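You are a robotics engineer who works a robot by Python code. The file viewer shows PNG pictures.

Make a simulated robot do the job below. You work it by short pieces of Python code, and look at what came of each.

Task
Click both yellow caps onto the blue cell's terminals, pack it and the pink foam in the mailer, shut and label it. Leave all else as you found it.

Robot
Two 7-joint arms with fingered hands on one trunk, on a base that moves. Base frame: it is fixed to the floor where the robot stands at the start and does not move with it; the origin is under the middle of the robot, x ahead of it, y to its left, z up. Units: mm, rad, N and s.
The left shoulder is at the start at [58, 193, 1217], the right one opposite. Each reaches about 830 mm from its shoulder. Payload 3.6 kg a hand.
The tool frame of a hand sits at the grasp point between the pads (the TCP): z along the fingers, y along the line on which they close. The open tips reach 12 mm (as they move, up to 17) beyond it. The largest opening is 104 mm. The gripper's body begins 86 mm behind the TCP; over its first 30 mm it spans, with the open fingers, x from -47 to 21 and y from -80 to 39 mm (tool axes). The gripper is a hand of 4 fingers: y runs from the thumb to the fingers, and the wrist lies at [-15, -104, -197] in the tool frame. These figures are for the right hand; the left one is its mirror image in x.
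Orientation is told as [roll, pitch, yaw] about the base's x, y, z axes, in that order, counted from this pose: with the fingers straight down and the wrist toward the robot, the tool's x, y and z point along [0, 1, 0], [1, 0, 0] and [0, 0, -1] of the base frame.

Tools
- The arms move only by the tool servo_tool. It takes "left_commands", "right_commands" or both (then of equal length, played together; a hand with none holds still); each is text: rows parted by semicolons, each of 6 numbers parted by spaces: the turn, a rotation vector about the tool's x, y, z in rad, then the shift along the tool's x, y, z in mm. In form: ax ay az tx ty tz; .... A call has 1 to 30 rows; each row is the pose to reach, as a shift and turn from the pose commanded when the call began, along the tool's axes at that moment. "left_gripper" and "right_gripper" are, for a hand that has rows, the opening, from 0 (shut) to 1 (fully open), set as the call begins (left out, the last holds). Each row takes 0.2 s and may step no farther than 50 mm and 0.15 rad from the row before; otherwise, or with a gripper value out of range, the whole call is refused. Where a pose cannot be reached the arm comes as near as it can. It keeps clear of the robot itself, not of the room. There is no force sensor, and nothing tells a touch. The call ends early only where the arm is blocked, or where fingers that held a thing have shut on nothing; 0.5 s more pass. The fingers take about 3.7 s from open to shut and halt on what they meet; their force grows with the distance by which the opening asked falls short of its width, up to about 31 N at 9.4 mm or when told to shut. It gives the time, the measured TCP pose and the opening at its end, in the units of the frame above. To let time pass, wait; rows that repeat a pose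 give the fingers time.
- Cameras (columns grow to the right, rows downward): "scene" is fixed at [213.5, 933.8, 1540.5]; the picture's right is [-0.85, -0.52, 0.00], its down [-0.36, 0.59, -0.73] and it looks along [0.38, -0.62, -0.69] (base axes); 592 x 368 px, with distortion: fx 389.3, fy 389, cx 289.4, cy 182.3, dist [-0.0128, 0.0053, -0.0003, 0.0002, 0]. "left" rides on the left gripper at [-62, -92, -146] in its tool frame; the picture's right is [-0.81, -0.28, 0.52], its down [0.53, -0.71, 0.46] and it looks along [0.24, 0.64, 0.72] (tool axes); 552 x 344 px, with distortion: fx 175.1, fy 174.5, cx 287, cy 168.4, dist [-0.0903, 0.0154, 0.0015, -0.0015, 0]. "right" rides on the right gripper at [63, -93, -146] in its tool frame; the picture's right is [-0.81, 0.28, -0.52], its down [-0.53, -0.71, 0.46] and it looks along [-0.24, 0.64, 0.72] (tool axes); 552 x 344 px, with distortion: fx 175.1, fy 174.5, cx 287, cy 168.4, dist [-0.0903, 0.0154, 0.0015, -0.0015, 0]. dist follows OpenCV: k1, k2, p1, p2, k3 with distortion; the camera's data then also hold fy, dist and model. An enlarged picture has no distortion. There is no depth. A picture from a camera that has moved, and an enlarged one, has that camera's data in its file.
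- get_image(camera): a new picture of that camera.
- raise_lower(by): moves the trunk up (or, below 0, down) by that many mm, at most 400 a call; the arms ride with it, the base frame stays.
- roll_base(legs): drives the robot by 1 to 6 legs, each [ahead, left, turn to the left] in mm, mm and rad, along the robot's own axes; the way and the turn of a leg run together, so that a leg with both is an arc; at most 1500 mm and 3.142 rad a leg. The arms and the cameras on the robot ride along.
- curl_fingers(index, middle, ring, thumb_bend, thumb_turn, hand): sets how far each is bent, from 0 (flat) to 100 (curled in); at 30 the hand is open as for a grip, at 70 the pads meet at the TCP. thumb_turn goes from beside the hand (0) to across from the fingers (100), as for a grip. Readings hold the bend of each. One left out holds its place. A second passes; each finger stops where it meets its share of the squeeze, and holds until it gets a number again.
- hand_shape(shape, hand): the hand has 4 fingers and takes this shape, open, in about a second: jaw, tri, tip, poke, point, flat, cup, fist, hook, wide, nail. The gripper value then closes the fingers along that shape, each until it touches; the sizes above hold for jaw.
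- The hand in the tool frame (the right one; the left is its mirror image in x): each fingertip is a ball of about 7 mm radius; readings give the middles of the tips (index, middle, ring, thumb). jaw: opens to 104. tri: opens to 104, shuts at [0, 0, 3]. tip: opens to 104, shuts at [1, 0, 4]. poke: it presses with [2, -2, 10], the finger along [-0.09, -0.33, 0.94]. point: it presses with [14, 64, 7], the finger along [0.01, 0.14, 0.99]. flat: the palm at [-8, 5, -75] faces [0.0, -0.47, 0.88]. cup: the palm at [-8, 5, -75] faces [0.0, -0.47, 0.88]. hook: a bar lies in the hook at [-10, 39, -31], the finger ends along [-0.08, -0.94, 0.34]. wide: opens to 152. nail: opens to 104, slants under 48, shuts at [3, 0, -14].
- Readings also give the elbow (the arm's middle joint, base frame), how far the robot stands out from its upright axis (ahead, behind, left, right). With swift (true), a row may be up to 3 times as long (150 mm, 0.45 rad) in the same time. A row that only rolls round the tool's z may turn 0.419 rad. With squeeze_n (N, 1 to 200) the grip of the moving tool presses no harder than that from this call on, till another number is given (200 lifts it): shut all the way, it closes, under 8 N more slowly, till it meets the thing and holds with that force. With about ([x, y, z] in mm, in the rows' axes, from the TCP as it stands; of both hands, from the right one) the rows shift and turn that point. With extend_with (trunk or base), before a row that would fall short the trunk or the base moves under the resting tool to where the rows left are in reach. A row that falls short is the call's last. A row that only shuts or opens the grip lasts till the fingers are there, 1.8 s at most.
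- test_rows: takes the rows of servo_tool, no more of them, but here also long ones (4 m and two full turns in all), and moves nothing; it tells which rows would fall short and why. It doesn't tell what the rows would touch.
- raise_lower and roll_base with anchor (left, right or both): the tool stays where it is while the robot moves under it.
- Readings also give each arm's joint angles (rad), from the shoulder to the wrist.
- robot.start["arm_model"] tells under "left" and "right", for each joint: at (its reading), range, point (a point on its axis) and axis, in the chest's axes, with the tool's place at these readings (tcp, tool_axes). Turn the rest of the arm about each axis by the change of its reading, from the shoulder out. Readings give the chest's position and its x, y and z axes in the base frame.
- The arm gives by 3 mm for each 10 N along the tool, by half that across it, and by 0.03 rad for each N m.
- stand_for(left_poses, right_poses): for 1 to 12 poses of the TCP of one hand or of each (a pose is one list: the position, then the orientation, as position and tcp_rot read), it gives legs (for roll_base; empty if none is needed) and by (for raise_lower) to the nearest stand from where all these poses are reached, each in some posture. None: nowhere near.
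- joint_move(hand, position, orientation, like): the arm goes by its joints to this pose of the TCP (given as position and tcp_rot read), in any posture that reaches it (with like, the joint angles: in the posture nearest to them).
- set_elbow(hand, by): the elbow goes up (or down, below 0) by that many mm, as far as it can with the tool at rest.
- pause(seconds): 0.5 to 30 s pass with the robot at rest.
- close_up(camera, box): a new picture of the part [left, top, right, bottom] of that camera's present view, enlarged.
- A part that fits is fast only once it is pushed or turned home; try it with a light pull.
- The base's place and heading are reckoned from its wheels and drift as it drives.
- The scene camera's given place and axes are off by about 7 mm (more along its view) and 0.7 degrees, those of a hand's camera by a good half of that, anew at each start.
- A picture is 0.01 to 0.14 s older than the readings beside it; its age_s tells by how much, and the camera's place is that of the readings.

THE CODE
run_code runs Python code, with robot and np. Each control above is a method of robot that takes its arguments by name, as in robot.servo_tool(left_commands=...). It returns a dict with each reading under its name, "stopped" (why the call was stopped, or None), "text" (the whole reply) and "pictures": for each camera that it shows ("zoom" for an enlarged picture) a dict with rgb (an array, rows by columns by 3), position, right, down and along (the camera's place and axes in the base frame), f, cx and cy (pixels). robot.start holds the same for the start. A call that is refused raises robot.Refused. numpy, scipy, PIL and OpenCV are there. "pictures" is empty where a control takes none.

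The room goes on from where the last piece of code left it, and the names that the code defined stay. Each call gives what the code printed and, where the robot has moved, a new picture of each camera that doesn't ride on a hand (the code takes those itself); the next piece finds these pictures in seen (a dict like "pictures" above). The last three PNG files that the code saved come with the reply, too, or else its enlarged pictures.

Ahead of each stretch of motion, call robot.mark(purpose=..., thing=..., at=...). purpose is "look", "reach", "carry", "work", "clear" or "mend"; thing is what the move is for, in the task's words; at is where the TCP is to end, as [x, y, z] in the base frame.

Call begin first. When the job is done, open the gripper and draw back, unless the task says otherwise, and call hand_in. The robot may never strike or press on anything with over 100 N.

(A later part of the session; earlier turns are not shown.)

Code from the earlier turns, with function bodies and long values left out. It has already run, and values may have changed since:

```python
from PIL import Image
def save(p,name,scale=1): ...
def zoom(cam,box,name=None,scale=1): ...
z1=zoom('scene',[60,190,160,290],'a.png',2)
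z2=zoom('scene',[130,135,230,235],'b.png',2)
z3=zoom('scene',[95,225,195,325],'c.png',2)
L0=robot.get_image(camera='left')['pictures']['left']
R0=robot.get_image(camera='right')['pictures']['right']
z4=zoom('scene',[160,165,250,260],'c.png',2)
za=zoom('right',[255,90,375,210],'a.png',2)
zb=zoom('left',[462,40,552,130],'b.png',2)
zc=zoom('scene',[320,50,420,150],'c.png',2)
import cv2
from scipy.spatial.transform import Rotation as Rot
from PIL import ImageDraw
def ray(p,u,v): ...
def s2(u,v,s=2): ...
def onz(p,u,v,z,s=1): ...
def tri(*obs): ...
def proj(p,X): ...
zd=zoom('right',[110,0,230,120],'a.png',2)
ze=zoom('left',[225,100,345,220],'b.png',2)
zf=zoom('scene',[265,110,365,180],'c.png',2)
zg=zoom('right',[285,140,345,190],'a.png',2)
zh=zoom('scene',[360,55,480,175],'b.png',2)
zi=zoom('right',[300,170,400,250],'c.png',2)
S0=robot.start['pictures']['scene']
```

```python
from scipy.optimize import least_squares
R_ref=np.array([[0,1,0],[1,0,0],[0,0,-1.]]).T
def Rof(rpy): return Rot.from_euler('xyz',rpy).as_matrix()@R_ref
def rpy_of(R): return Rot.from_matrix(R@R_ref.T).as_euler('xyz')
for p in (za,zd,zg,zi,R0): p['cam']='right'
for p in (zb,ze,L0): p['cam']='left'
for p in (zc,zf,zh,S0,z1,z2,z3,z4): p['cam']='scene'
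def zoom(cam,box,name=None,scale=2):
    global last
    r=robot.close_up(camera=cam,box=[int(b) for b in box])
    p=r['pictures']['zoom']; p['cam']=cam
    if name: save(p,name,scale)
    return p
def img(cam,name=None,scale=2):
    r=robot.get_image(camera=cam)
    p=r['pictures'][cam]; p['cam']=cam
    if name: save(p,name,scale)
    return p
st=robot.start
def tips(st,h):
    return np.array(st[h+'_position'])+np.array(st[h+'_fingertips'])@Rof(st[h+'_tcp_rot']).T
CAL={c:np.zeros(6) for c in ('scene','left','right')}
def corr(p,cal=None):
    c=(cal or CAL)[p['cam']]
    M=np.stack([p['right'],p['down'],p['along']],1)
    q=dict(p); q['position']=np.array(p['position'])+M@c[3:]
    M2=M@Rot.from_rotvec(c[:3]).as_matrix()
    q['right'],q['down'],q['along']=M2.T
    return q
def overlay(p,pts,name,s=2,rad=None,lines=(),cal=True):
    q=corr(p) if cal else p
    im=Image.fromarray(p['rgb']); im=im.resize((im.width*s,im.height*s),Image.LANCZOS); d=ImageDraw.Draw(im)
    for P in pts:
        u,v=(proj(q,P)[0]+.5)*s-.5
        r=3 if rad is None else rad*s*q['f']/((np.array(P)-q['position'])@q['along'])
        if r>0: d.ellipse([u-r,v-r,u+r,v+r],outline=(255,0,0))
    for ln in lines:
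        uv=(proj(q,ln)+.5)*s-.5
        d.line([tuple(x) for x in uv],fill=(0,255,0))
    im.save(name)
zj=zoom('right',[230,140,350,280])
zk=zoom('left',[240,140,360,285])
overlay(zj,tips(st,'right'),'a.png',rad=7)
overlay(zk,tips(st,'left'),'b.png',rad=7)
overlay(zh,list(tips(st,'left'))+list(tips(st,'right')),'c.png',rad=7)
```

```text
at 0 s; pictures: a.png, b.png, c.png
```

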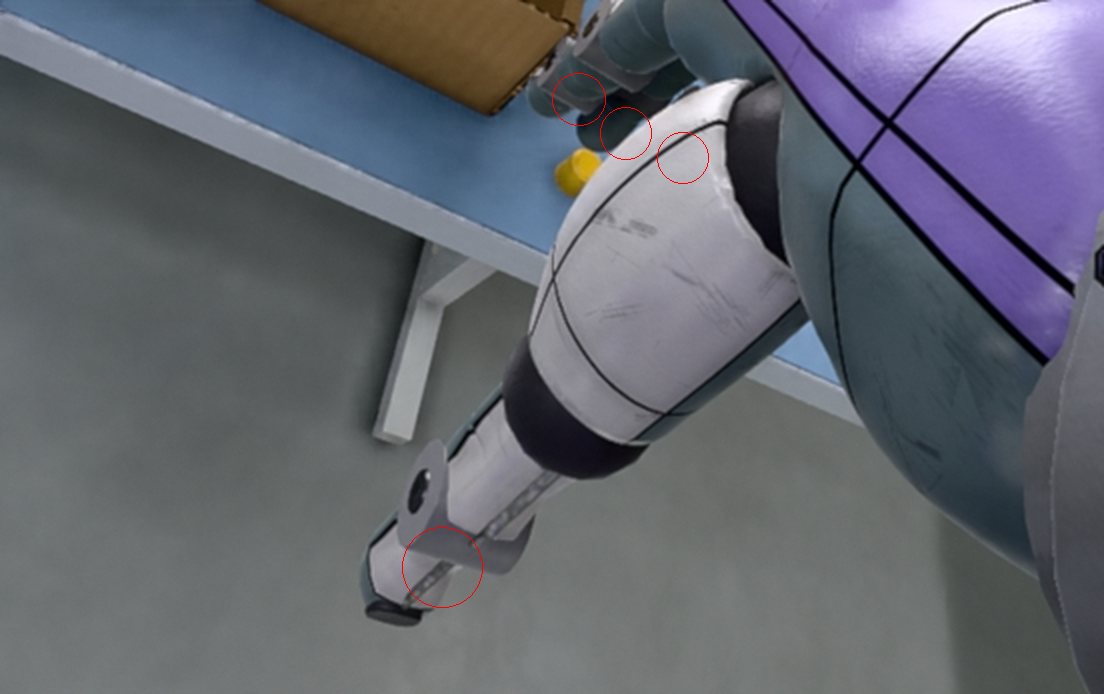

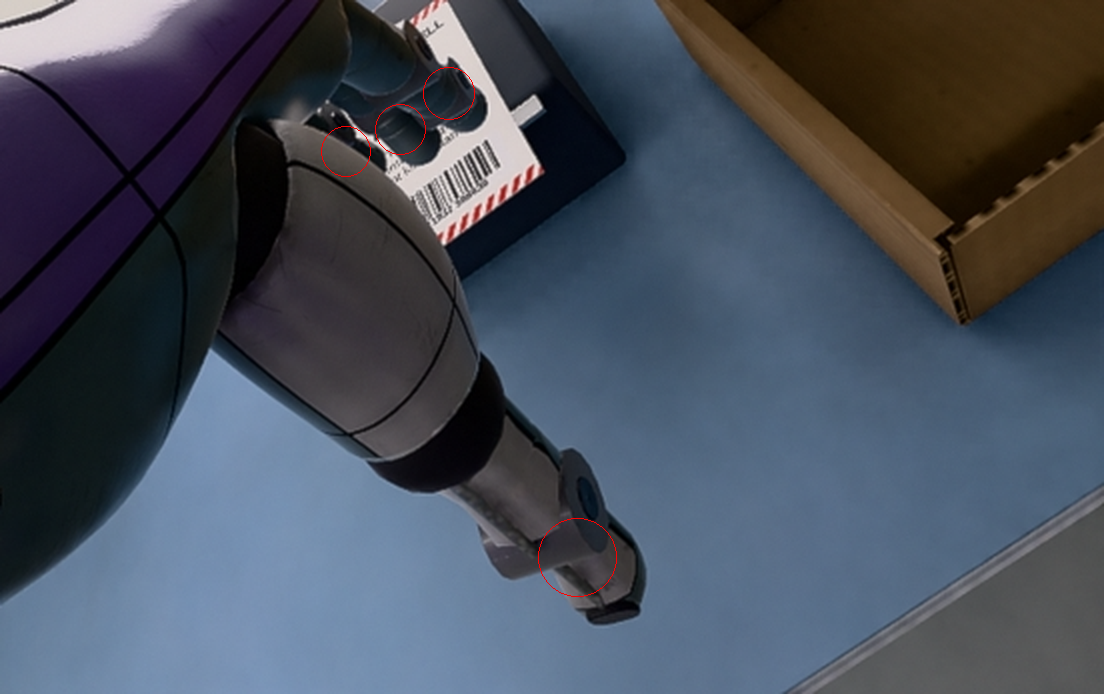

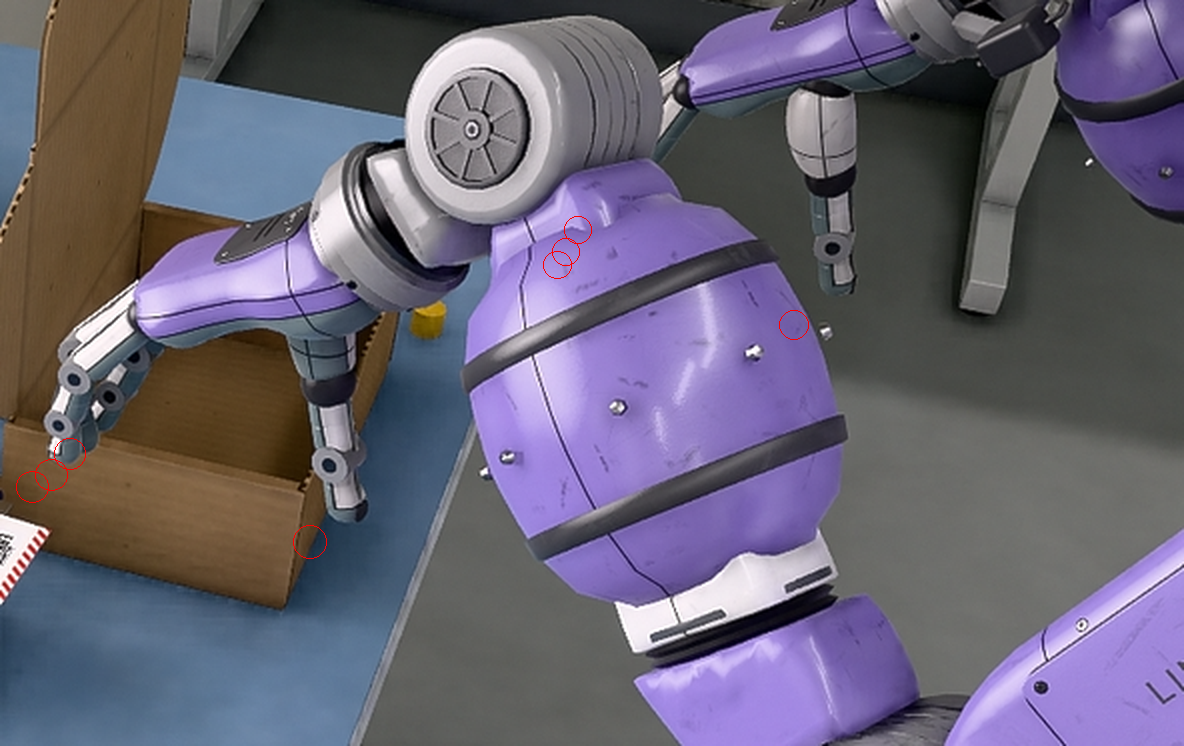

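```python
OBS={
'FRt':[(zg,283,84),(zb,895,226)],
'FRb':[(zg,33,336),(zb,630,566)],
'FLt':[(zd,590,474),(zk,938,256),(zc,618,628)],
'FLb':[(zd,591,636),(zk,958,324),(zh,283,608)],
'LabFR':[(zd,533,206),(ze,633,446),(zf,784,321)],
'LabBR':[(zd,713,144),(ze,510,226),(zf,408,208)],
'LabFL':[(zd,280,31),(zf,672,487)],
'DispFRb':[(zd,641,400),(ze,735,431)],
'BarR':[(zd,611,214),(ze,635,369),(zf,720,275)],
'BLt':[(zd,803,308),(ze,748,195),(zf,705,138)],
'BRt':[(za,479,87),(L0,840,98),(zc,428,279)],
}
TR=tips(st,'right');TL=tips(st,'left')
KN=[(zg,210,266,TR[0]),(zg,355,366,TR[1]),(zj,400,575,TR[3]),(ze,533,368,TL[0]),(ze,474,408,TL[1]),(zk,608,573,TL[3]),
    (zh,347,505,TL[3]),(zf,806,181,TL[2]),(zf,838,162,TL[1]),(zh,838,279,TR[3])]
def resid_ray(q,u,v,X):
    o,d=ray(q,*s2(u,v)); w=X-o; e=w-d*(w@d)
    a=np.cross(d,q['down']);a/=np.linalg.norm(a);b=np.cross(d,a)
    return [e@a,e@b]
def BA(verbose=True):
    names=list(OBS); cams=['scene','left','right']
    X0=[tri(*[(corr(p),u,v,2) for p,u,v in OBS[n]])[0] for n in names]
    x0=np.concatenate([CAL[c] for c in cams]+X0)
    def f(x):
        cal={c:x[6*i:6*i+6] for i,c in enumerate(cams)}; r=[]
        for i,n in enumerate(names):
            for p,u,v in OBS[n]: r+= [e/0.7 for e in resid_ray(corr(p,cal),u,v,x[18+3*i:21+3*i])]
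        for p,u,v,X in KN: r+=[e/1.0 for e in resid_ray(corr(p,cal),u,v,X)]
        r+=list(x[0:3]/0.012)+list(x[3:6]/[7,7,12])
        for k in (6,12): r+=list(x[k:k+3]/0.007)+list(x[k+3:k+6]/[4,4,6])
        return np.array(r)
    s=least_squares(f,x0,x_scale=np.concatenate([[.01]*3+[5]*3]*3+[[5]*(3*len(names))]),loss='soft_l1',f_scale=2)
    for i,c in enumerate(cams): CAL[c]=s.x[6*i:6*i+6]; print(c,np.degrees(CAL[c][:3]).round(2).tolist(),CAL[c][3:])
    P={n:s.x[18+3*i:21+3*i] for i,n in enumerate(names)}
    if verbose:
        for n in names: print(n,P[n],[round(float(np.hypot(*resid_ray(corr(p),u,v,P[n]))),1) for p,u,v in OBS[n]])
        print([round(float(np.hypot(*resid_ray(corr(p),u,v,X))),1) for p,u,v,X in KN])
    return P
PT=BA()
def Z(p,u,v,z): return onz(corr(p),u,v,z,2)
def T(*obs): return tri(*[(corr(p),u,v,2) for p,u,v in obs])
print('cap top',T((zg,315,475),(zb,1026,340)))
zl=zoom('scene',[190,120,280,185],'a.png')
zm=zoom('right',[180,0,380,130],'b.png')
zn=zoom('scene',[300,20,400,160],'c.png')
```

```text
scene [-0.52, -0.86, 0.39] [2.  4.7 7.3]
left [-0.04, 0.17, 0.3] [-4.5 -4.5 -3.7]
right [0.05, -0.22, -0.09] [7.4 0.9 1.3]
FRt [ 526.9 -202.1  836.3] [0.1, 0.1]
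FRb [ 528.1 -202.8  762.8] [0.3, 0.3]
FLt [495.1  21.8 833.2] [0.5, 0.5, 1.0]
FLb [496.3  21.8 762.9] [0.2, 0.4, 0.3]
LabFR [584.8 109.2 835. ] [0.2, 0.3, 0.1]
LabBR [697.6 118.6 836.5] [0.5, 0.5, 0.3]
LabFL [578.5 185.3 834.6] [0.4, 0.4]
DispFRb [619.9  91.7 763.2] [0.2, 0.2]
BarR [609.3  99.4 835. ] [0.4, 0.4, 0.1]
BLt [643.8  43.2 833.5] [0.4, 0.3, 0.2]
BRt [ 675.5 -180.8  834.7] [0.2, 0.8, 0.6]
[1.3, 0.9, 1.3, 0.3, 1.1, 1.6, 1.3, 0.4, 0.5, 0.2]
cap top (array([ 523.2, -250.1,  779. ]), [0.7, 0.7])
at 0 s; pictures: a.png, b.png, c.png
```

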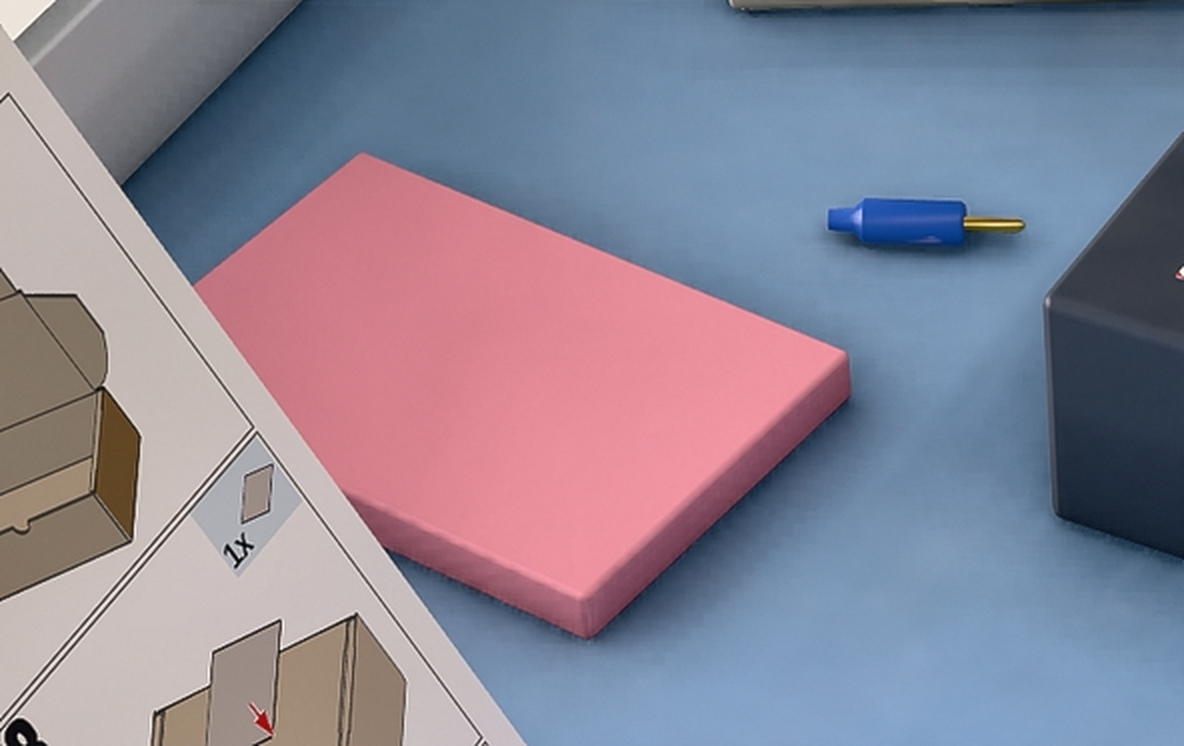

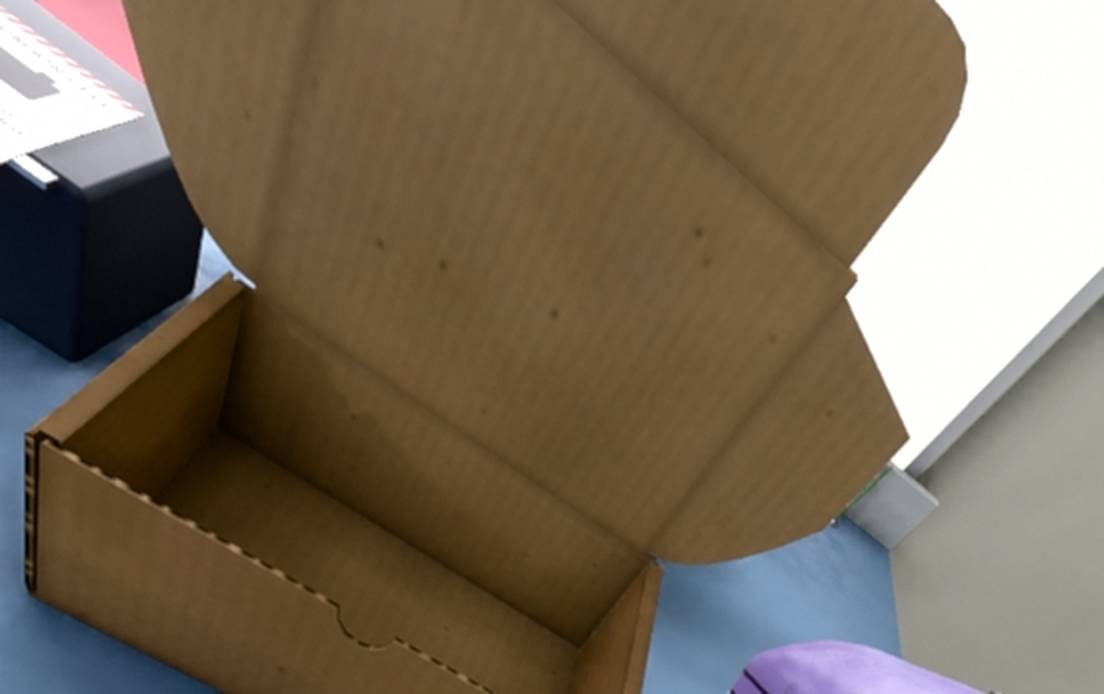

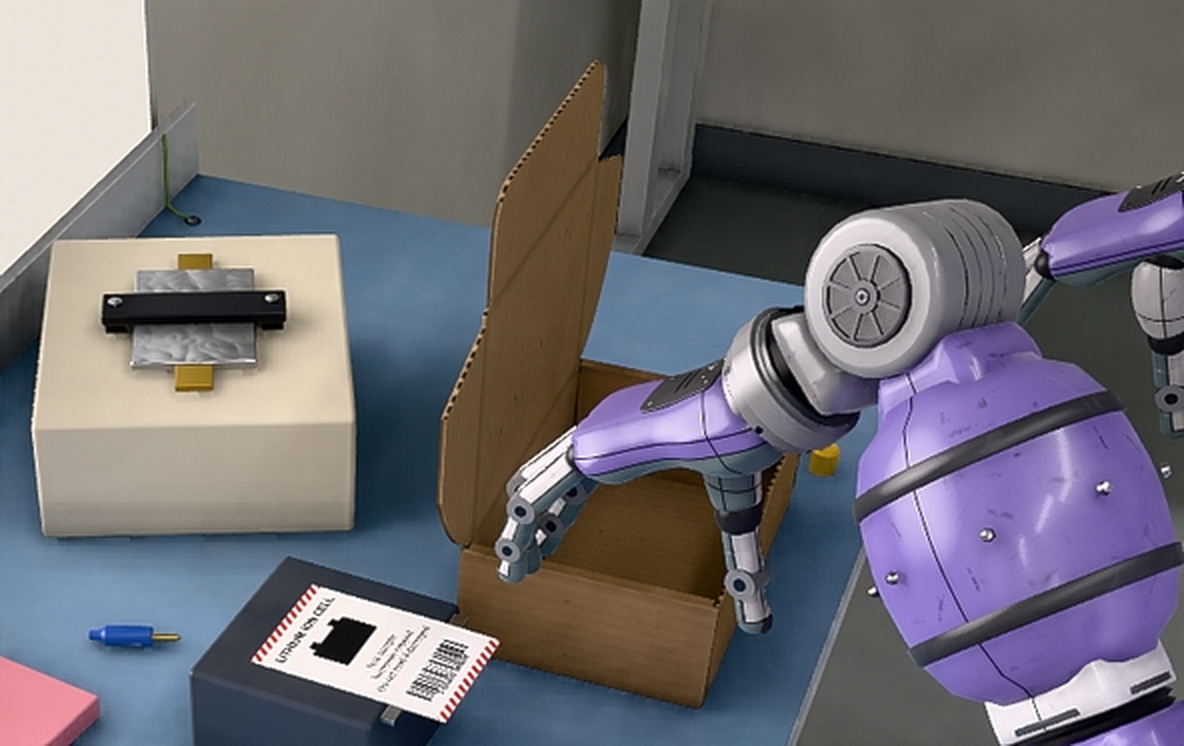

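```python
zo=zoom('left',[245,0,455,140],'a.png')
zp=zoom('scene',[315,28,375,128],'b.png')
print('foam',Z(zl,850,399,763),Z(zl,588,640,763),Z(zl,847,352,778),Z(zl,586,597,778),Z(zl,362,152,778))
print('lid R corner',T((zm,857,277),(zn,602,160)))
print('wing R tip',T((zm,909,437),(zn,622,156)))
print('lid L corner',T((L0,563,112),(zn,485,313)))
print('wing L tip',T((ze,396,42),(zc,235,360)))
print('tester',Z(zn,354,530,763),Z(zn,42,535,763))
print('plug',Z(zl,920,222,769))
print('disp',Z(zf,170,587,763),Z(zf,517,700,763),Z(zf,356,153,833))
print('table corner',Z(zn,197,175,763),Z(zn,803,288,763))
for z in (763,800,820):
  print([Z(zn,u,v,z) for u,v in [(800,310),(745,320),(725,365),(880,380),(880,300),(860,440)]])
```

```text
foam [789.3 207.  763. ] [791.9 318.7 763. ] [790.  205.6 778. ] [790.7 318.2 778. ] [958.5 202.7 778. ]
lid R corner (array([ 669.8, -169.2,  977. ]), [1.5, 1.5])
wing R tip (array([ 682.4, -230.7,  949.3]), [0.4, 0.4])
lid L corner (array([644.4,  30.8, 977.5]), [0.5, 0.5])
wing L tip (array([635.1,  91.9, 949.4]), [0.4, 0.4])
tester [756.9 -30.7 763. ] [926.8  75.5 763. ]
plug [812.1 139.9 769. ]
disp [715.8 218.8 763. ] [609.4 209.4 763. ] [726.8  99.3 833. ]
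table corner [1118.3 -400.   763. ] [ 624.4 -470.2  763. ]
[array([ 614.3, -438.3,  763. ]), array([ 643.5, -404.6,  763. ]), array([ 631.5, -338.7,  763. ]), array([ 530.4, -374.2,  763. ]), array([ 569. , -481.6,  763. ]), array([ 515.6, -294. ,  763. ])]
[array([ 595. , -372.4,  800. ]), array([ 622.8, -340.3,  800. ]), array([ 611.3, -277.6,  800. ]), array([ 515.1, -311.4,  800. ]), array([ 551.8, -413.6,  800. ]), array([ 501. , -235.1,  800. ])]
[array([ 584.6, -336.8,  820. ]), array([ 611.6, -305.6,  820. ]), array([ 600.5, -244.6,  820. ]), array([ 506.9, -277.4,  820. ]), array([ 542.6, -376.9,  820. ]), array([ 493.2, -203.2,  820. ])]
at 0 s; pictures: a.png, b.png
```

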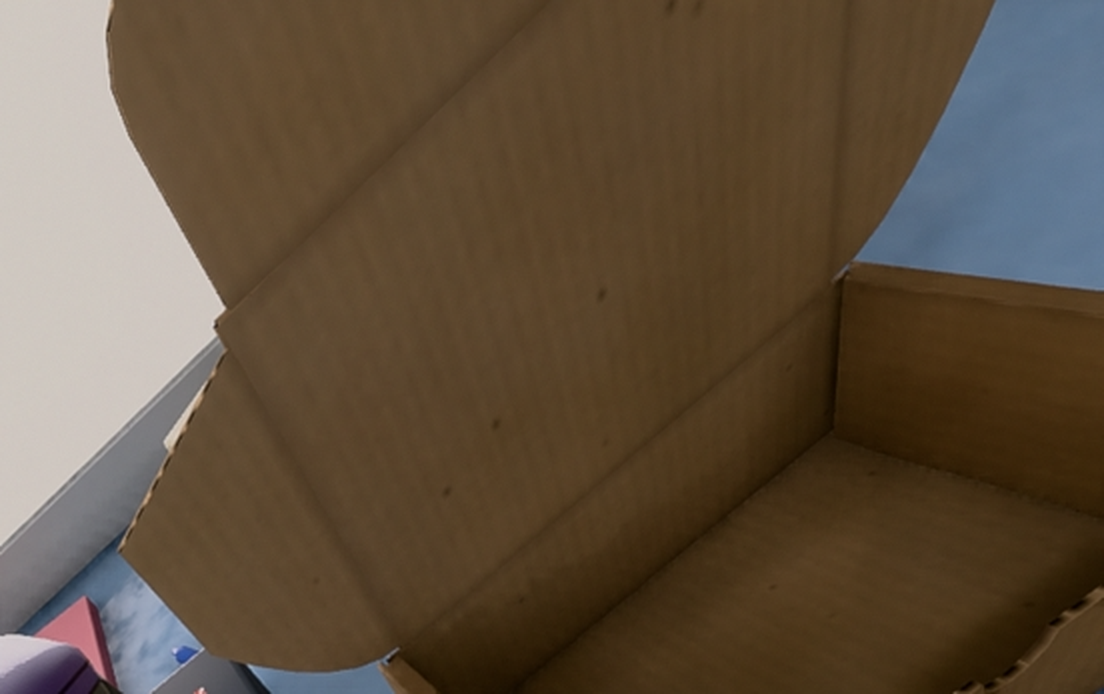

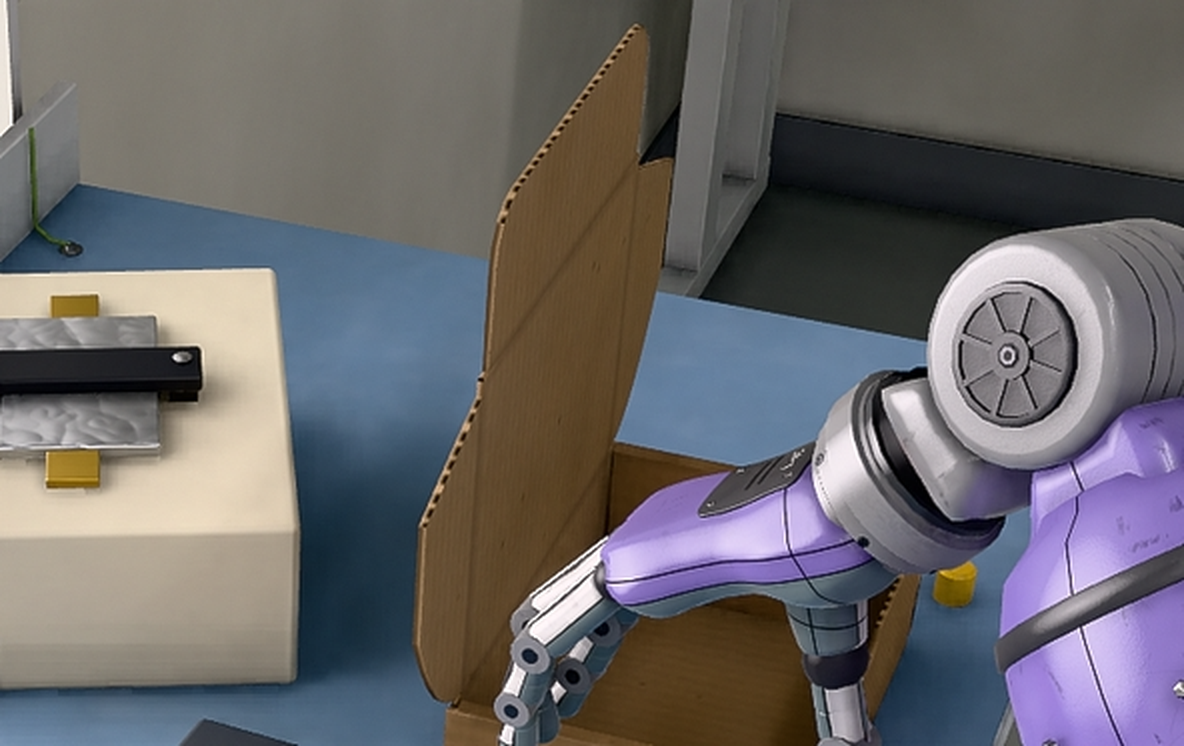

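```python
from scipy.spatial.transform import Slerp
last=robot.start
CMD={h:[np.array(st[h+'_position'],float),Rof([0,0,0])] for h in ('left','right')}
def meas(h,r=None):
    r=r or last
    return np.array(r[h+'_position'],float),Rof(r[h+'_tcp_rot'])
def sync(h): CMD[h]=list(meas(h))
def rows_of(h,poses):
    p0,R0_=CMD[h]; out=[]
    for p,R in poses:
        rv=Rot.from_matrix(R0_.T@R).as_rotvec(); t=R0_.T@(np.array(p)-p0)
        out.append(' '.join('%.5f'%a for a in rv)+' '+' '.join('%.2f'%a for a in t))
    return '; '.join(out)
def path(start,wps,step=35,ang=0.12,n=None,blend=25,ease=True):
    # smooth path through waypoints, corners rounded
    P=[np.array(start[0],float)]+[np.array(w[0],float) for w in wps]; Rs=[start[1]]+[w[1] for w in wps]
    L=[max(np.linalg.norm(P[i+1]-P[i])/step,Rot.from_matrix(Rs[i].T@Rs[i+1]).magnitude()/ang,1e-6) for i in range(len(wps))]
    s=np.concatenate([[0],np.cumsum(L)]); sl=Slerp(s,Rot.from_matrix(Rs)); P=np.array(P)
    need=int(np.ceil(s[-1]+(1 if ease and s[-1]>2 else 0)-1e-9)); n=max(n or 0,need,1)
    w=np.ones(n)
    if ease and s[-1]>2: w[0]=w[-1]=0.5
    ts=np.minimum(np.cumsum(w)/w.sum()*s[-1],s[-1]); out=[]
    f=lambda t: np.array([np.interp(t,s,P[:,k]) for k in range(3)])
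    for t in ts:
        b=min(blend/step,t,s[-1]-t)
        out.append((np.mean([f(t+d) for d in np.linspace(-b,b,9)],0),sl(t).as_matrix()))
    return out
def report(r,hs=('left','right')):
    print('t',r['clock'],'stopped:',r['stopped'])
    for h in hs:
        p,R=meas(h,r)
        print(h,p,np.round(r[h+'_tcp_rot'],3).tolist(),'err',p-CMD[h][0],'rot err',np.round(Rot.from_matrix(R@CMD[h][1].T).as_rotvec(),3).tolist(),'gap',r[h+'_finger_gap'],r[h+'_shape'])
def play(left=None,right=None,lg=None,rg=None,quiet=False,**kw):
    global last
    n=len(left or right)
    for i in range(0,n,30):
        a={}
        for h,ps,g in (('left',left,lg),('right',right,rg)):
            if ps:
                a[h+'_commands']=rows_of(h,ps[i:i+30])
                if g is not None and i==0: a[h+'_gripper']=g
        r=robot.servo_tool(**a,**kw); last=r
        for h,ps in (('left',left),('right',right)):
            if ps: CMD[h]=[np.array(ps[i:i+30][-1][0],float),ps[i:i+30][-1][1]]
        if r['stopped']:
            print(r['text']); break
    if not quiet: report(r,[h for h,ps in (('left',left),('right',right)) if ps])
    return r
def go(h,wps,g=None,step=35,ang=0.12,n=None,blend=25,**kw):
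    ps=path(CMD[h],wps,step,ang,n,blend)
    return play(**{h:ps,h[0]+'g':g},**kw)
def test(h,wps,**k):
    ps=path(CMD[h],wps,**k)
    if len(ps)>30: ps=[ps[int(round(i))] for i in np.linspace(0,len(ps)-1,30)]
    r=robot.test_rows(**{h+'_commands':rows_of(h,ps)}); print(r['text']); return r
test('left',[([385,200,900],Rof([0,0,0]))])
robot.mark(purpose='look',thing='blue cell',at=[385,200,900])
r=go('left',[([385,200,900],Rof([0,0,0]))])
print(r['text'], r['pictures'].keys())
zq=zoom('scene',[335,62,435,124],'a.png')
zr=zoom('scene',[310,95,410,157],'b.png')
```

```text
every row is in reach
left fingertips at the last pose, as now bent (base frame): [[443.0, 194.0, 896.0], [444.0, 211.0, 895.0], [445.0, 228.0, 899.0], [326.0, 200.0, 897.0]]
t 1.6 stopped: None
left [385.2 198.9 900.5] [-0.004, -0.004, -0.001] err [ 0.2 -1.1  0.5] rot err [-0.004, -0.004, -0.001] gap 103.9 jaw
clock: 1.6
left_position: [385.2, 198.9, 900.5]
left_tcp_rot: [-0.004, -0.004, -0.001]
left_finger_gap: 103.9
left_shape: jaw
left_bend: [30.0, 30.0, 30.0, 30.0, 97.0]
left_fingertips: [[-5.8, 58.6, 3.0], [11.9, 58.7, 3.8], [28.5, 60.0, 0.4], [0.3, -59.1, 1.7]]
left_joint angles: [0.347, 0.475, -0.124, 2.471, 0.269, -1.67, 0.443]
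left_elbow: [70.1, 331.6, 937.7]
right_position: [375.3, -189.9, 894.9]
right_tcp_rot: [-0.001, 0.0, 0.0]
right_finger_gap: 104.0
right_shape: jaw
right_bend: [30.0, 30.0, 30.0, 30.0, 97.0]
right_fingertips: [[5.2, 58.6, 2.4], [-11.5, 59.3, 3.8], [-28.0, 59.6, -0.5], [0.4, -58.4, 1.7]]
right_joint angles: [0.293, 0.251, -0.056, 2.496, 0.143, -1.709, 0.236]
right_elbow: [52.3, -269.7, 912.8]
left joints allow a turn about the tool's z of: [4.363, -1.222]
trunk travel left (down, up): [-447.0, 89.0]
robot x, y, heading: [0.8, 1.5, -0.004]
stands out: [461.0, 260.0, 400.0, 327.0]
chest position: [39.8, 0.5, 1225.3]
chest axes: [[0.9168, -0.0001, -0.3994], [0.0, 1.0, -0.0001], [0.3994, 0.0, 0.9168]] dict_keys([])
at 2 s; pictures: scene, a.png, b.png
```

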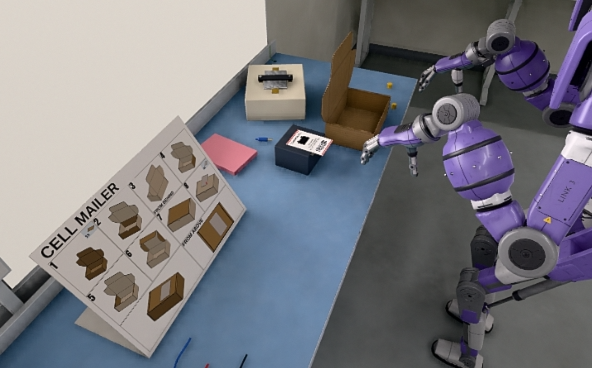

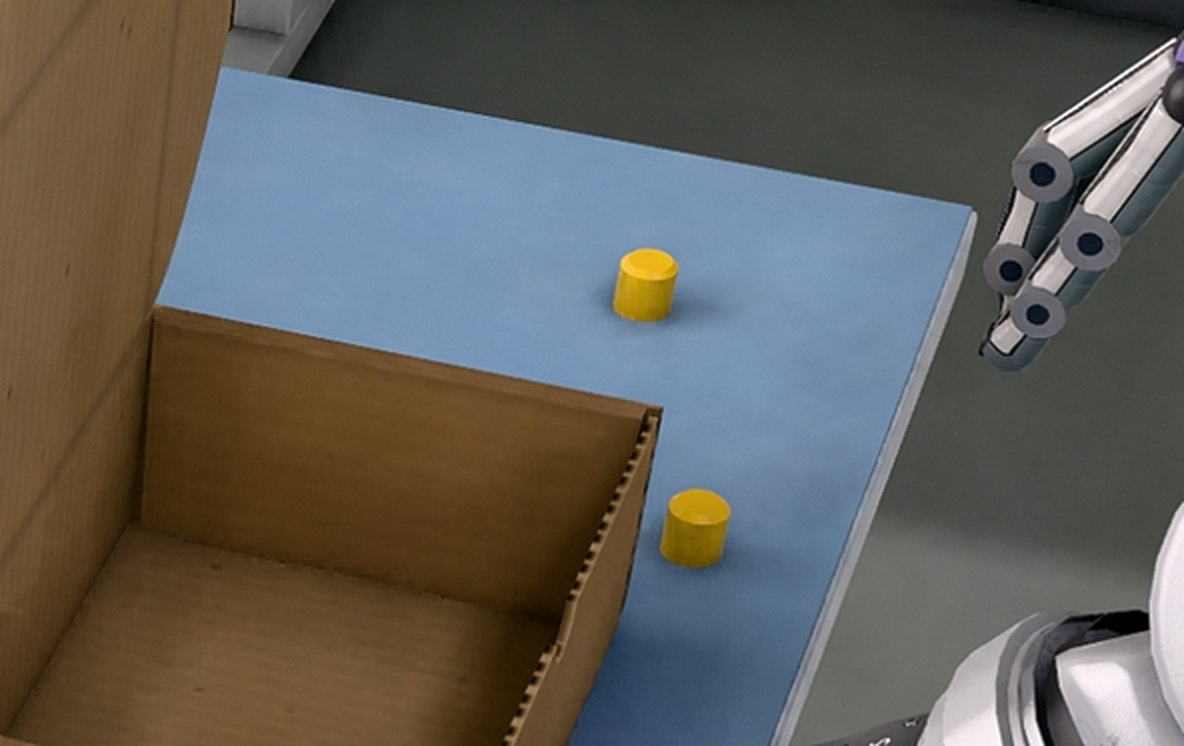

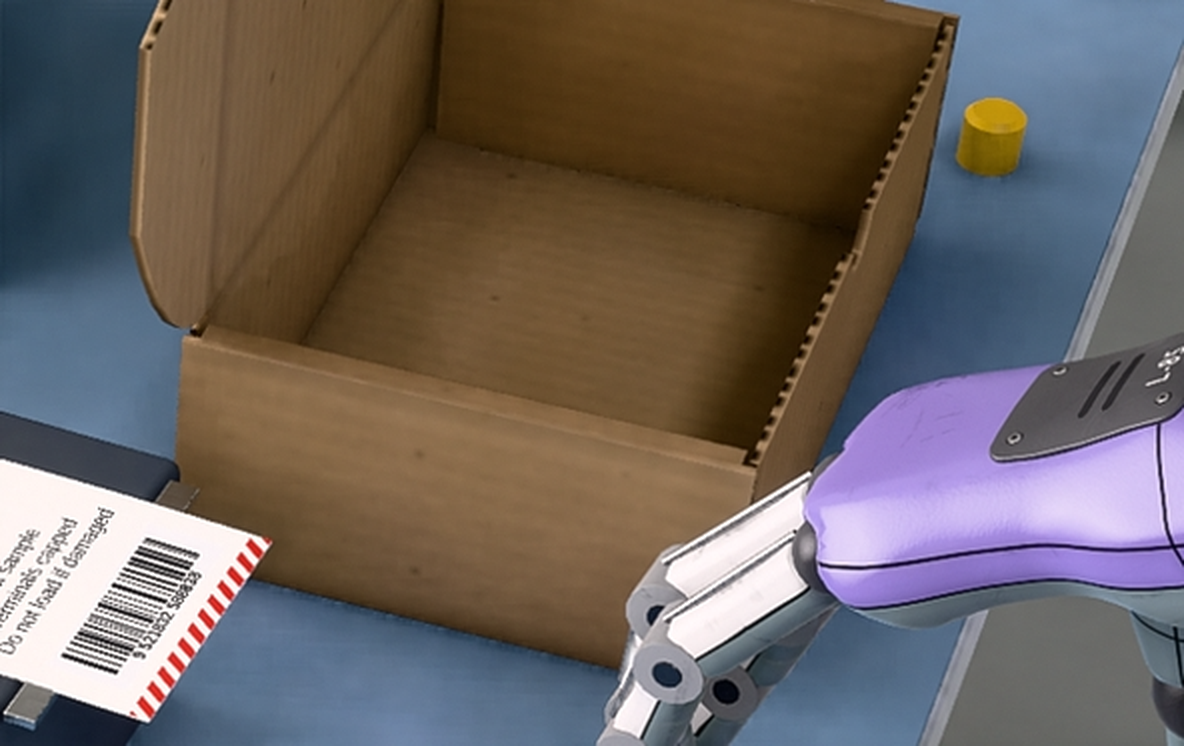

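```python
print('cap1',Z(zq,699,505,780),'cap2',Z(zq,649,263,780))
L1=img('left','a.png')
zs=zoom('scene',[120,240,330,368],'b.png')
zt=zoom('scene',[225,40,345,125],'c.png')
```

```text
cap1 [ 524.  -245.7  780. ] cap2 [ 587.7 -369.8  780. ]
at 2 s; pictures: a.png, b.png, c.png
```

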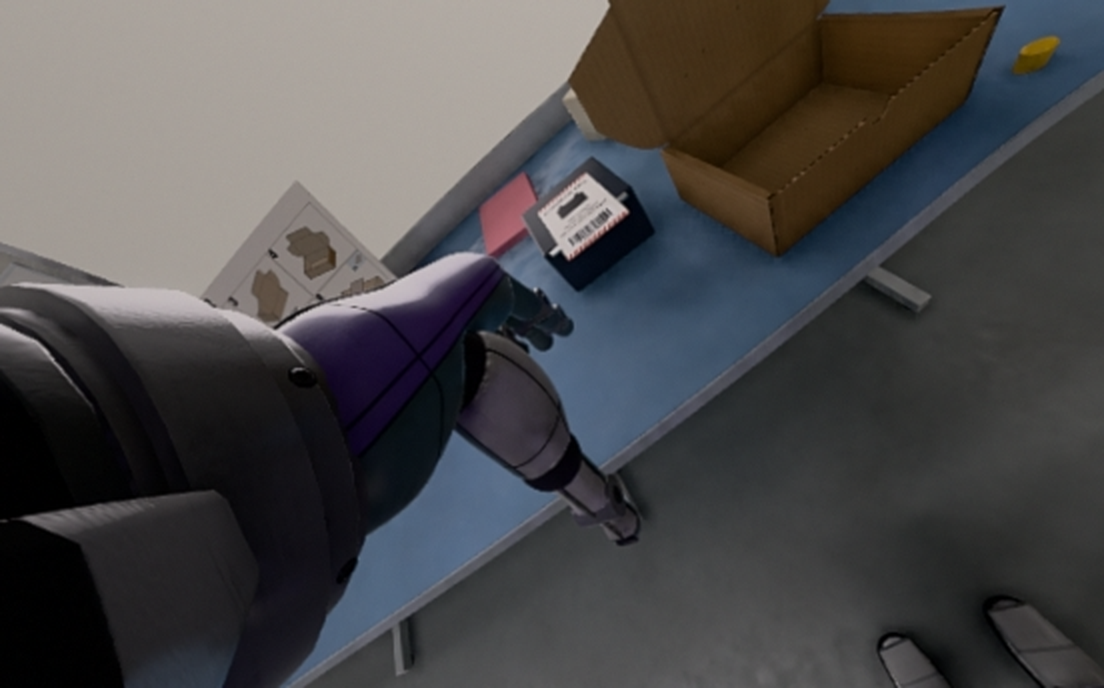

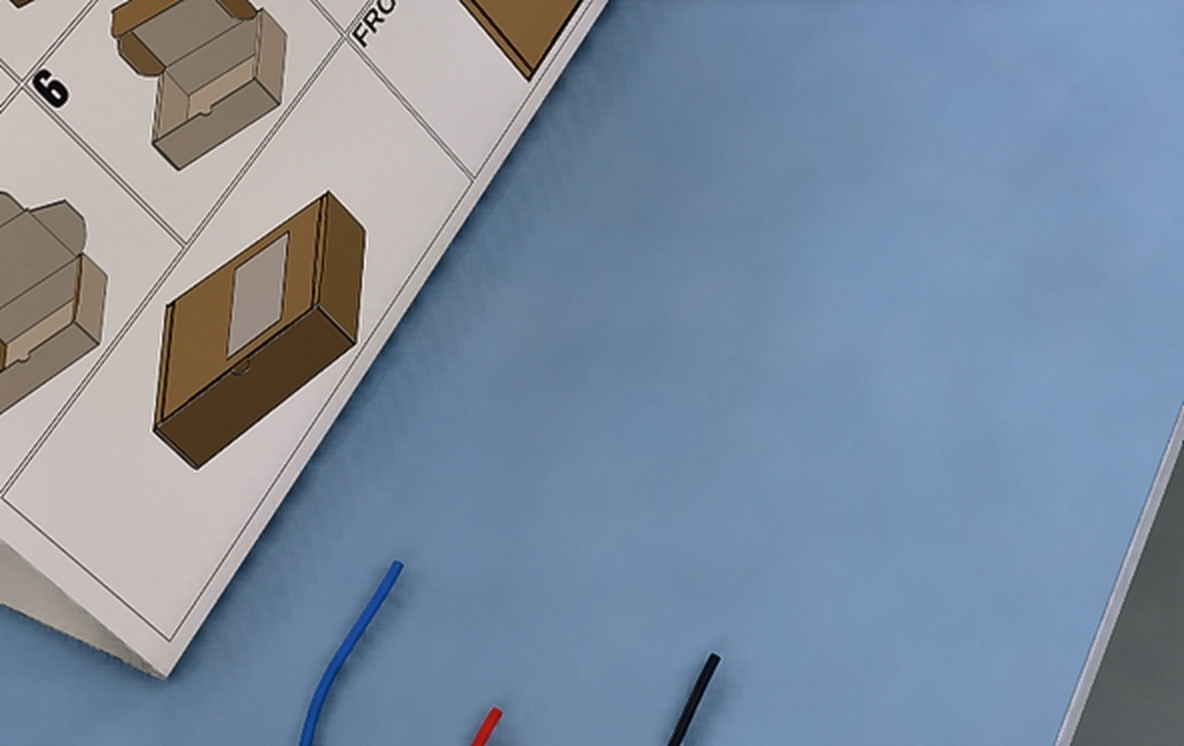

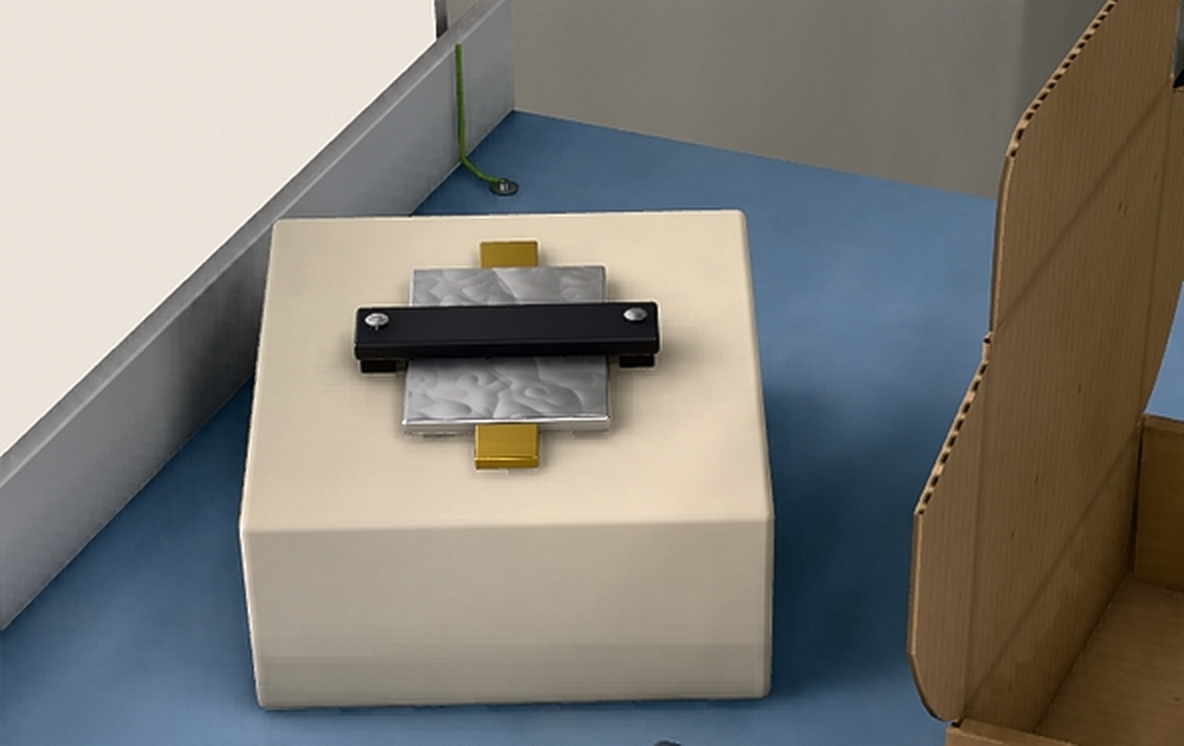

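```python
S1=img('scene')
def ortho(p,z=763,xr=(400,1150),yr=(-520,1000),res=1.5):
    xs=np.arange(xr[1],xr[0],-res); ys=np.arange(yr[1],yr[0],-res)
    X,Y=np.meshgrid(xs,ys,indexing='ij'); P=np.stack([X,Y,np.full_like(X,z)],-1).reshape(-1,3)
    q=corr(p); c=(P-q['position'])@np.stack([q['right'],q['down'],q['along']],1)
    x=c[:,0]/c[:,2]; y=c[:,1]/c[:,2]; r2=x*x+y*y
    d=np.array(q.get('dist',np.zeros(5)))
    k=1+d[0]*r2+d[1]*r2*r2
    u=(x*k+2*d[2]*x*y+d[3]*(r2+2*x*x))*q['f']+q['cx']; v=(y*k+d[2]*(r2+2*y*y)+2*d[3]*x*y)*q.get('fy',q['f'])+q['cy']
    u[c[:,2]<=0]=-10
    return cv2.remap(p['rgb'],u.reshape(X.shape).astype(np.float32),v.reshape(X.shape).astype(np.float32),cv2.INTER_CUBIC)
os_=[ortho(p,res=2.5) for p in (S1,L0,L1,R0)]
Image.fromarray(np.vstack([np.hstack(os_[:2]),np.hstack(os_[2:])])).save('a.png')
m=np.zeros(os_[0].shape[:2],bool)
for o in os_:
    o=o.astype(int); m|=(o[...,2]>o[...,0]+25)&(o[...,1]>o[...,0]+10)&(o[...,2]>55)
Image.fromarray((m*255).astype(np.uint8)).resize((1216,600)).save('b.png')
zu=zoom('left',[170,30,330,150],'c.png')
```

```text
at 2 s; pictures: a.png, b.png, c.png
```

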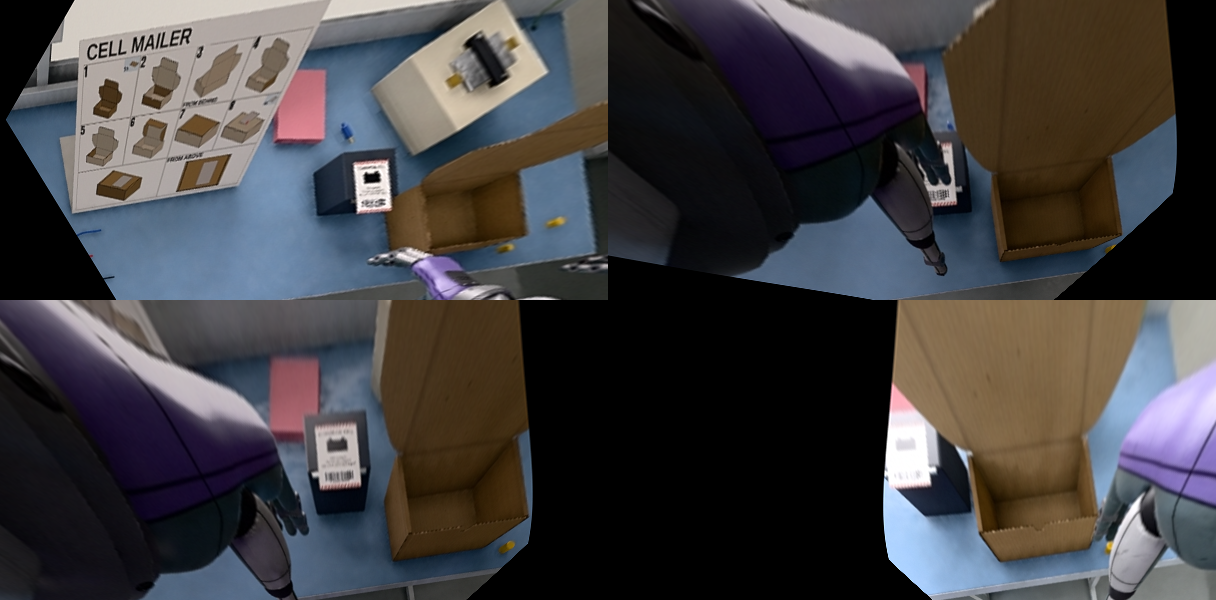

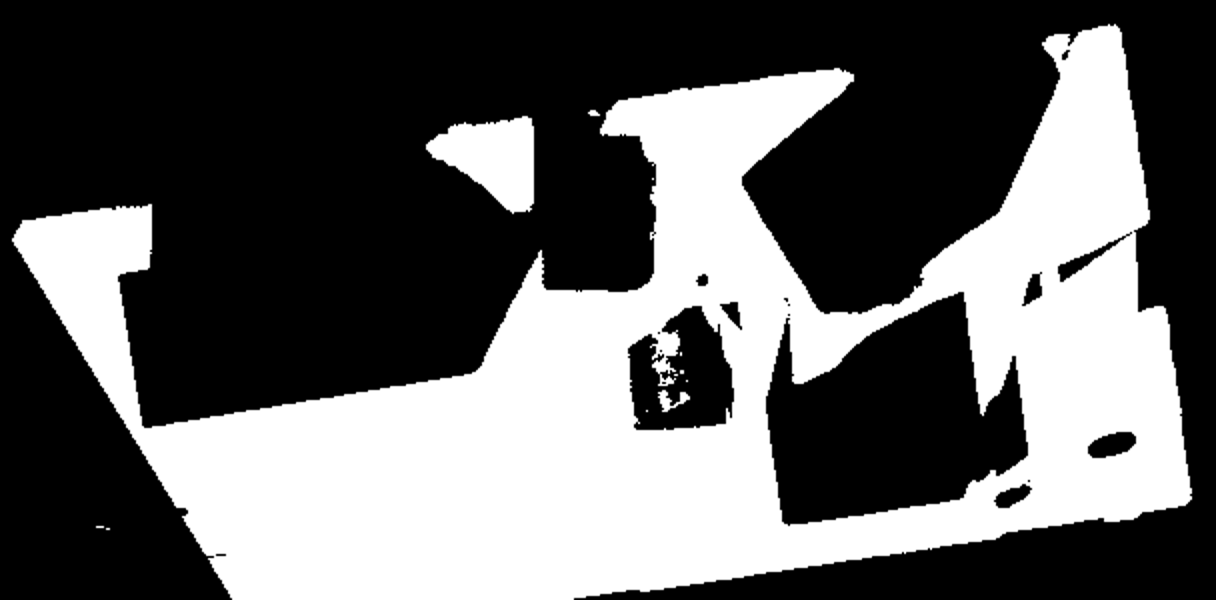

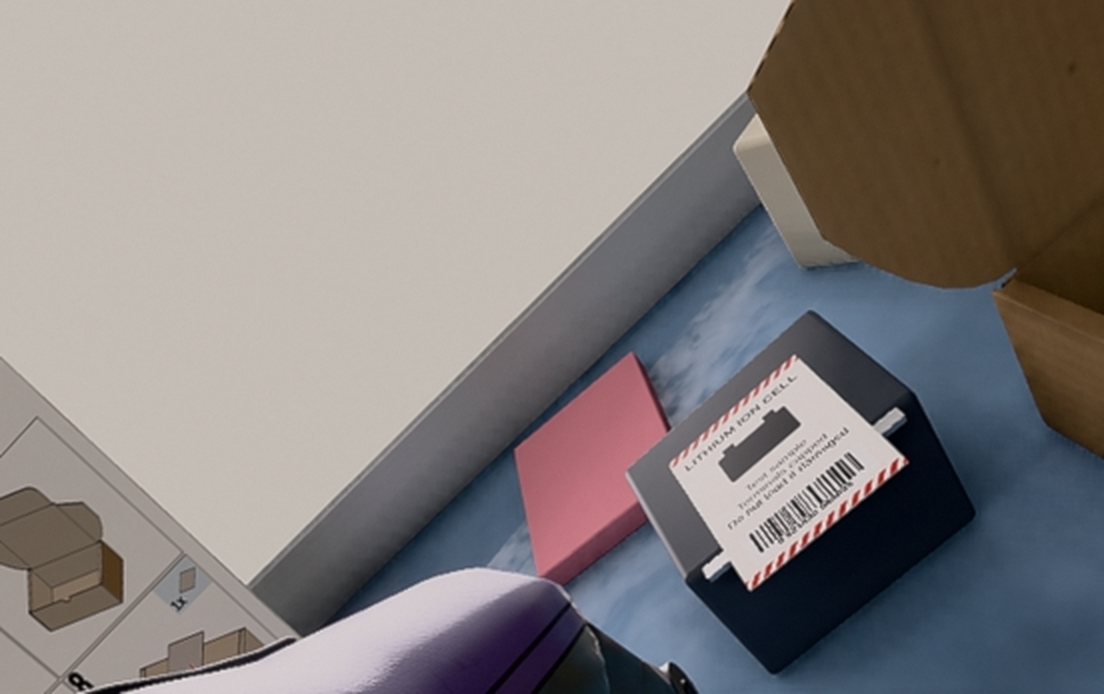

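```python
print('table feet',Z(R0,515,460,10),Z(R0,145,325,10),'robot toes',Z(R0,155,595,30),Z(R0,262,632,30))
AM=robot.start['arm_model']
def fk(h,q,allp=False):
    m=AM[h]; R=np.eye(3); t=np.zeros(3); pts=[]
    for i in range(7):
        a=np.array(m['axis'][i]);a=a/np.linalg.norm(a); p=np.array(m['point'][i])
        pts.append(R@p+t)
        Ri=Rot.from_rotvec(a*(q[i]-m['at'][i])).as_matrix()
        t=R@(p-Ri@p)+t; R=R@Ri
    tcp=R@np.array(m['tcp'])+t; Rt=R@np.array(m['tool_axes']).T
    return (tcp,Rt,pts) if allp else (tcp,Rt)
def chest(r=None):
    r=r or last
    return np.array(r['chest position']),np.array(r['chest axes']).T
c0,C0=chest()
p,R=fk('left',last['left_joint angles']); print(C0@p+c0,rpy_of(C0@R))
def chest_at(x,y,th):
    Rz=Rot.from_euler('z',th).as_matrix(); return Rz@c0+[x,y,0],Rz@C0
def ik(h,pos,R,ch=None,q0=None,w=0.3):
    c,C=ch or chest(); pt=C.T@(np.array(pos)-c); Rt=C.T@R
    rg=np.array(AM[h]['range']); q0=np.clip(np.array(q0 if q0 is not None else last[h+'_joint angles']),rg[:,0]+.01,rg[:,1]-.01)
    def f(q):
        p,Rq=fk(h,q); return np.concatenate([p-pt,200*Rot.from_matrix(Rq.T@Rt).as_rotvec(),w*(q-q0)])
    s=least_squares(f,q0,bounds=(rg[:,0],rg[:,1]))
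    _,_,pts=fk(h,s.x,True)
    return s.x,np.linalg.norm(s.fun[:6]),[C@p+c for p in pts]
ch=chest_at(165,-135,0.142)
for pos,yaw in [([730,-150,790],90),([730,-150,790],120),([720,-330,900],60),([588,-370,777],20),([524,-248,777],20),([585,-79,790],8),([585,-79,790],98)]:
    q,e,pts=ik('right',pos,Rof([0,0,np.radians(yaw)]),ch); print(pos,yaw,q.round(2).tolist(),round(e,1),pts[3],pts[5])
print(robot.stand_for(right_poses=[[730,-150,790,0,0,1.8],[720,-330,900,0,0,1.0],[588,-370,777,0,0,.3],[524,-248,777,0,0,.3],[585,-79,790,0,0,.14]])['text'])
print(robot.stand_for(left_poses=[[875,260,775,0,0,-1.57],[585,-79,830,0,0,.14]])['text'])
```

```text
table feet [ 647.6 -442.8   10. ] [495.9 521.5  10. ] robot toes [97.8 98.3 30. ] [ 97.4 -95.7  30. ]
[384.7 200.2 899.7] [-0. -0. -0.]
[730, -150, 790] 90 [1.05, 0.08, -0.11, 1.04, 0.76, -1.54, -1.35] 0.0 [ 460.6 -308.1  985.6] [ 745.  -254.5  987.2]
[730, -150, 790] 120 [1.37, -0.0, -0.03, 0.45, 0.63, -1.65, -1.96] 0.0 [ 519.  -276.6 1062.1] [ 795.2 -233.   987.2]
[720, -330, 900] 60 [0.87, 0.42, 0.12, 1.6, 0.91, -1.7, -0.84] 0.0 [ 418.2 -423.5  975.5] [ 680.8 -428.  1097.2]
[588, -370, 777] 20 [0.1, 0.4, 0.21, 2.06, 0.58, -1.16, -0.21] 0.0 [ 209.7 -451.8  937.3] [ 495.  -419.8  974.2]
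[524, -248, 777] 20 [0.0, 0.3, -0.14, 2.28, 0.15, -1.18, 0.11] 0.0 [ 171.  -417.5  931.1] [ 431.  -297.8  974.2]
[585, -79, 790] 8 [0.39, -0.07, -0.54, 1.94, -0.38, -1.38, 0.48] 0.0 [ 263.7 -278.4  906.6] [ 483.7 -108.4  987.2]
[585, -79, 790] 98 [0.7, 0.09, -0.36, 1.64, 0.78, -1.6, -1.08] 0.0 [ 367.  -317.9  926.7] [ 614.4 -180.3  987.2]
legs: [[300.0, 0.0, 0.0]]
by: 0.0
legs: [[300.0, 75.0, 0.0], [0.0, 0.0, -0.262]]
by: -200.0
at 2 s; pictures: scene
```

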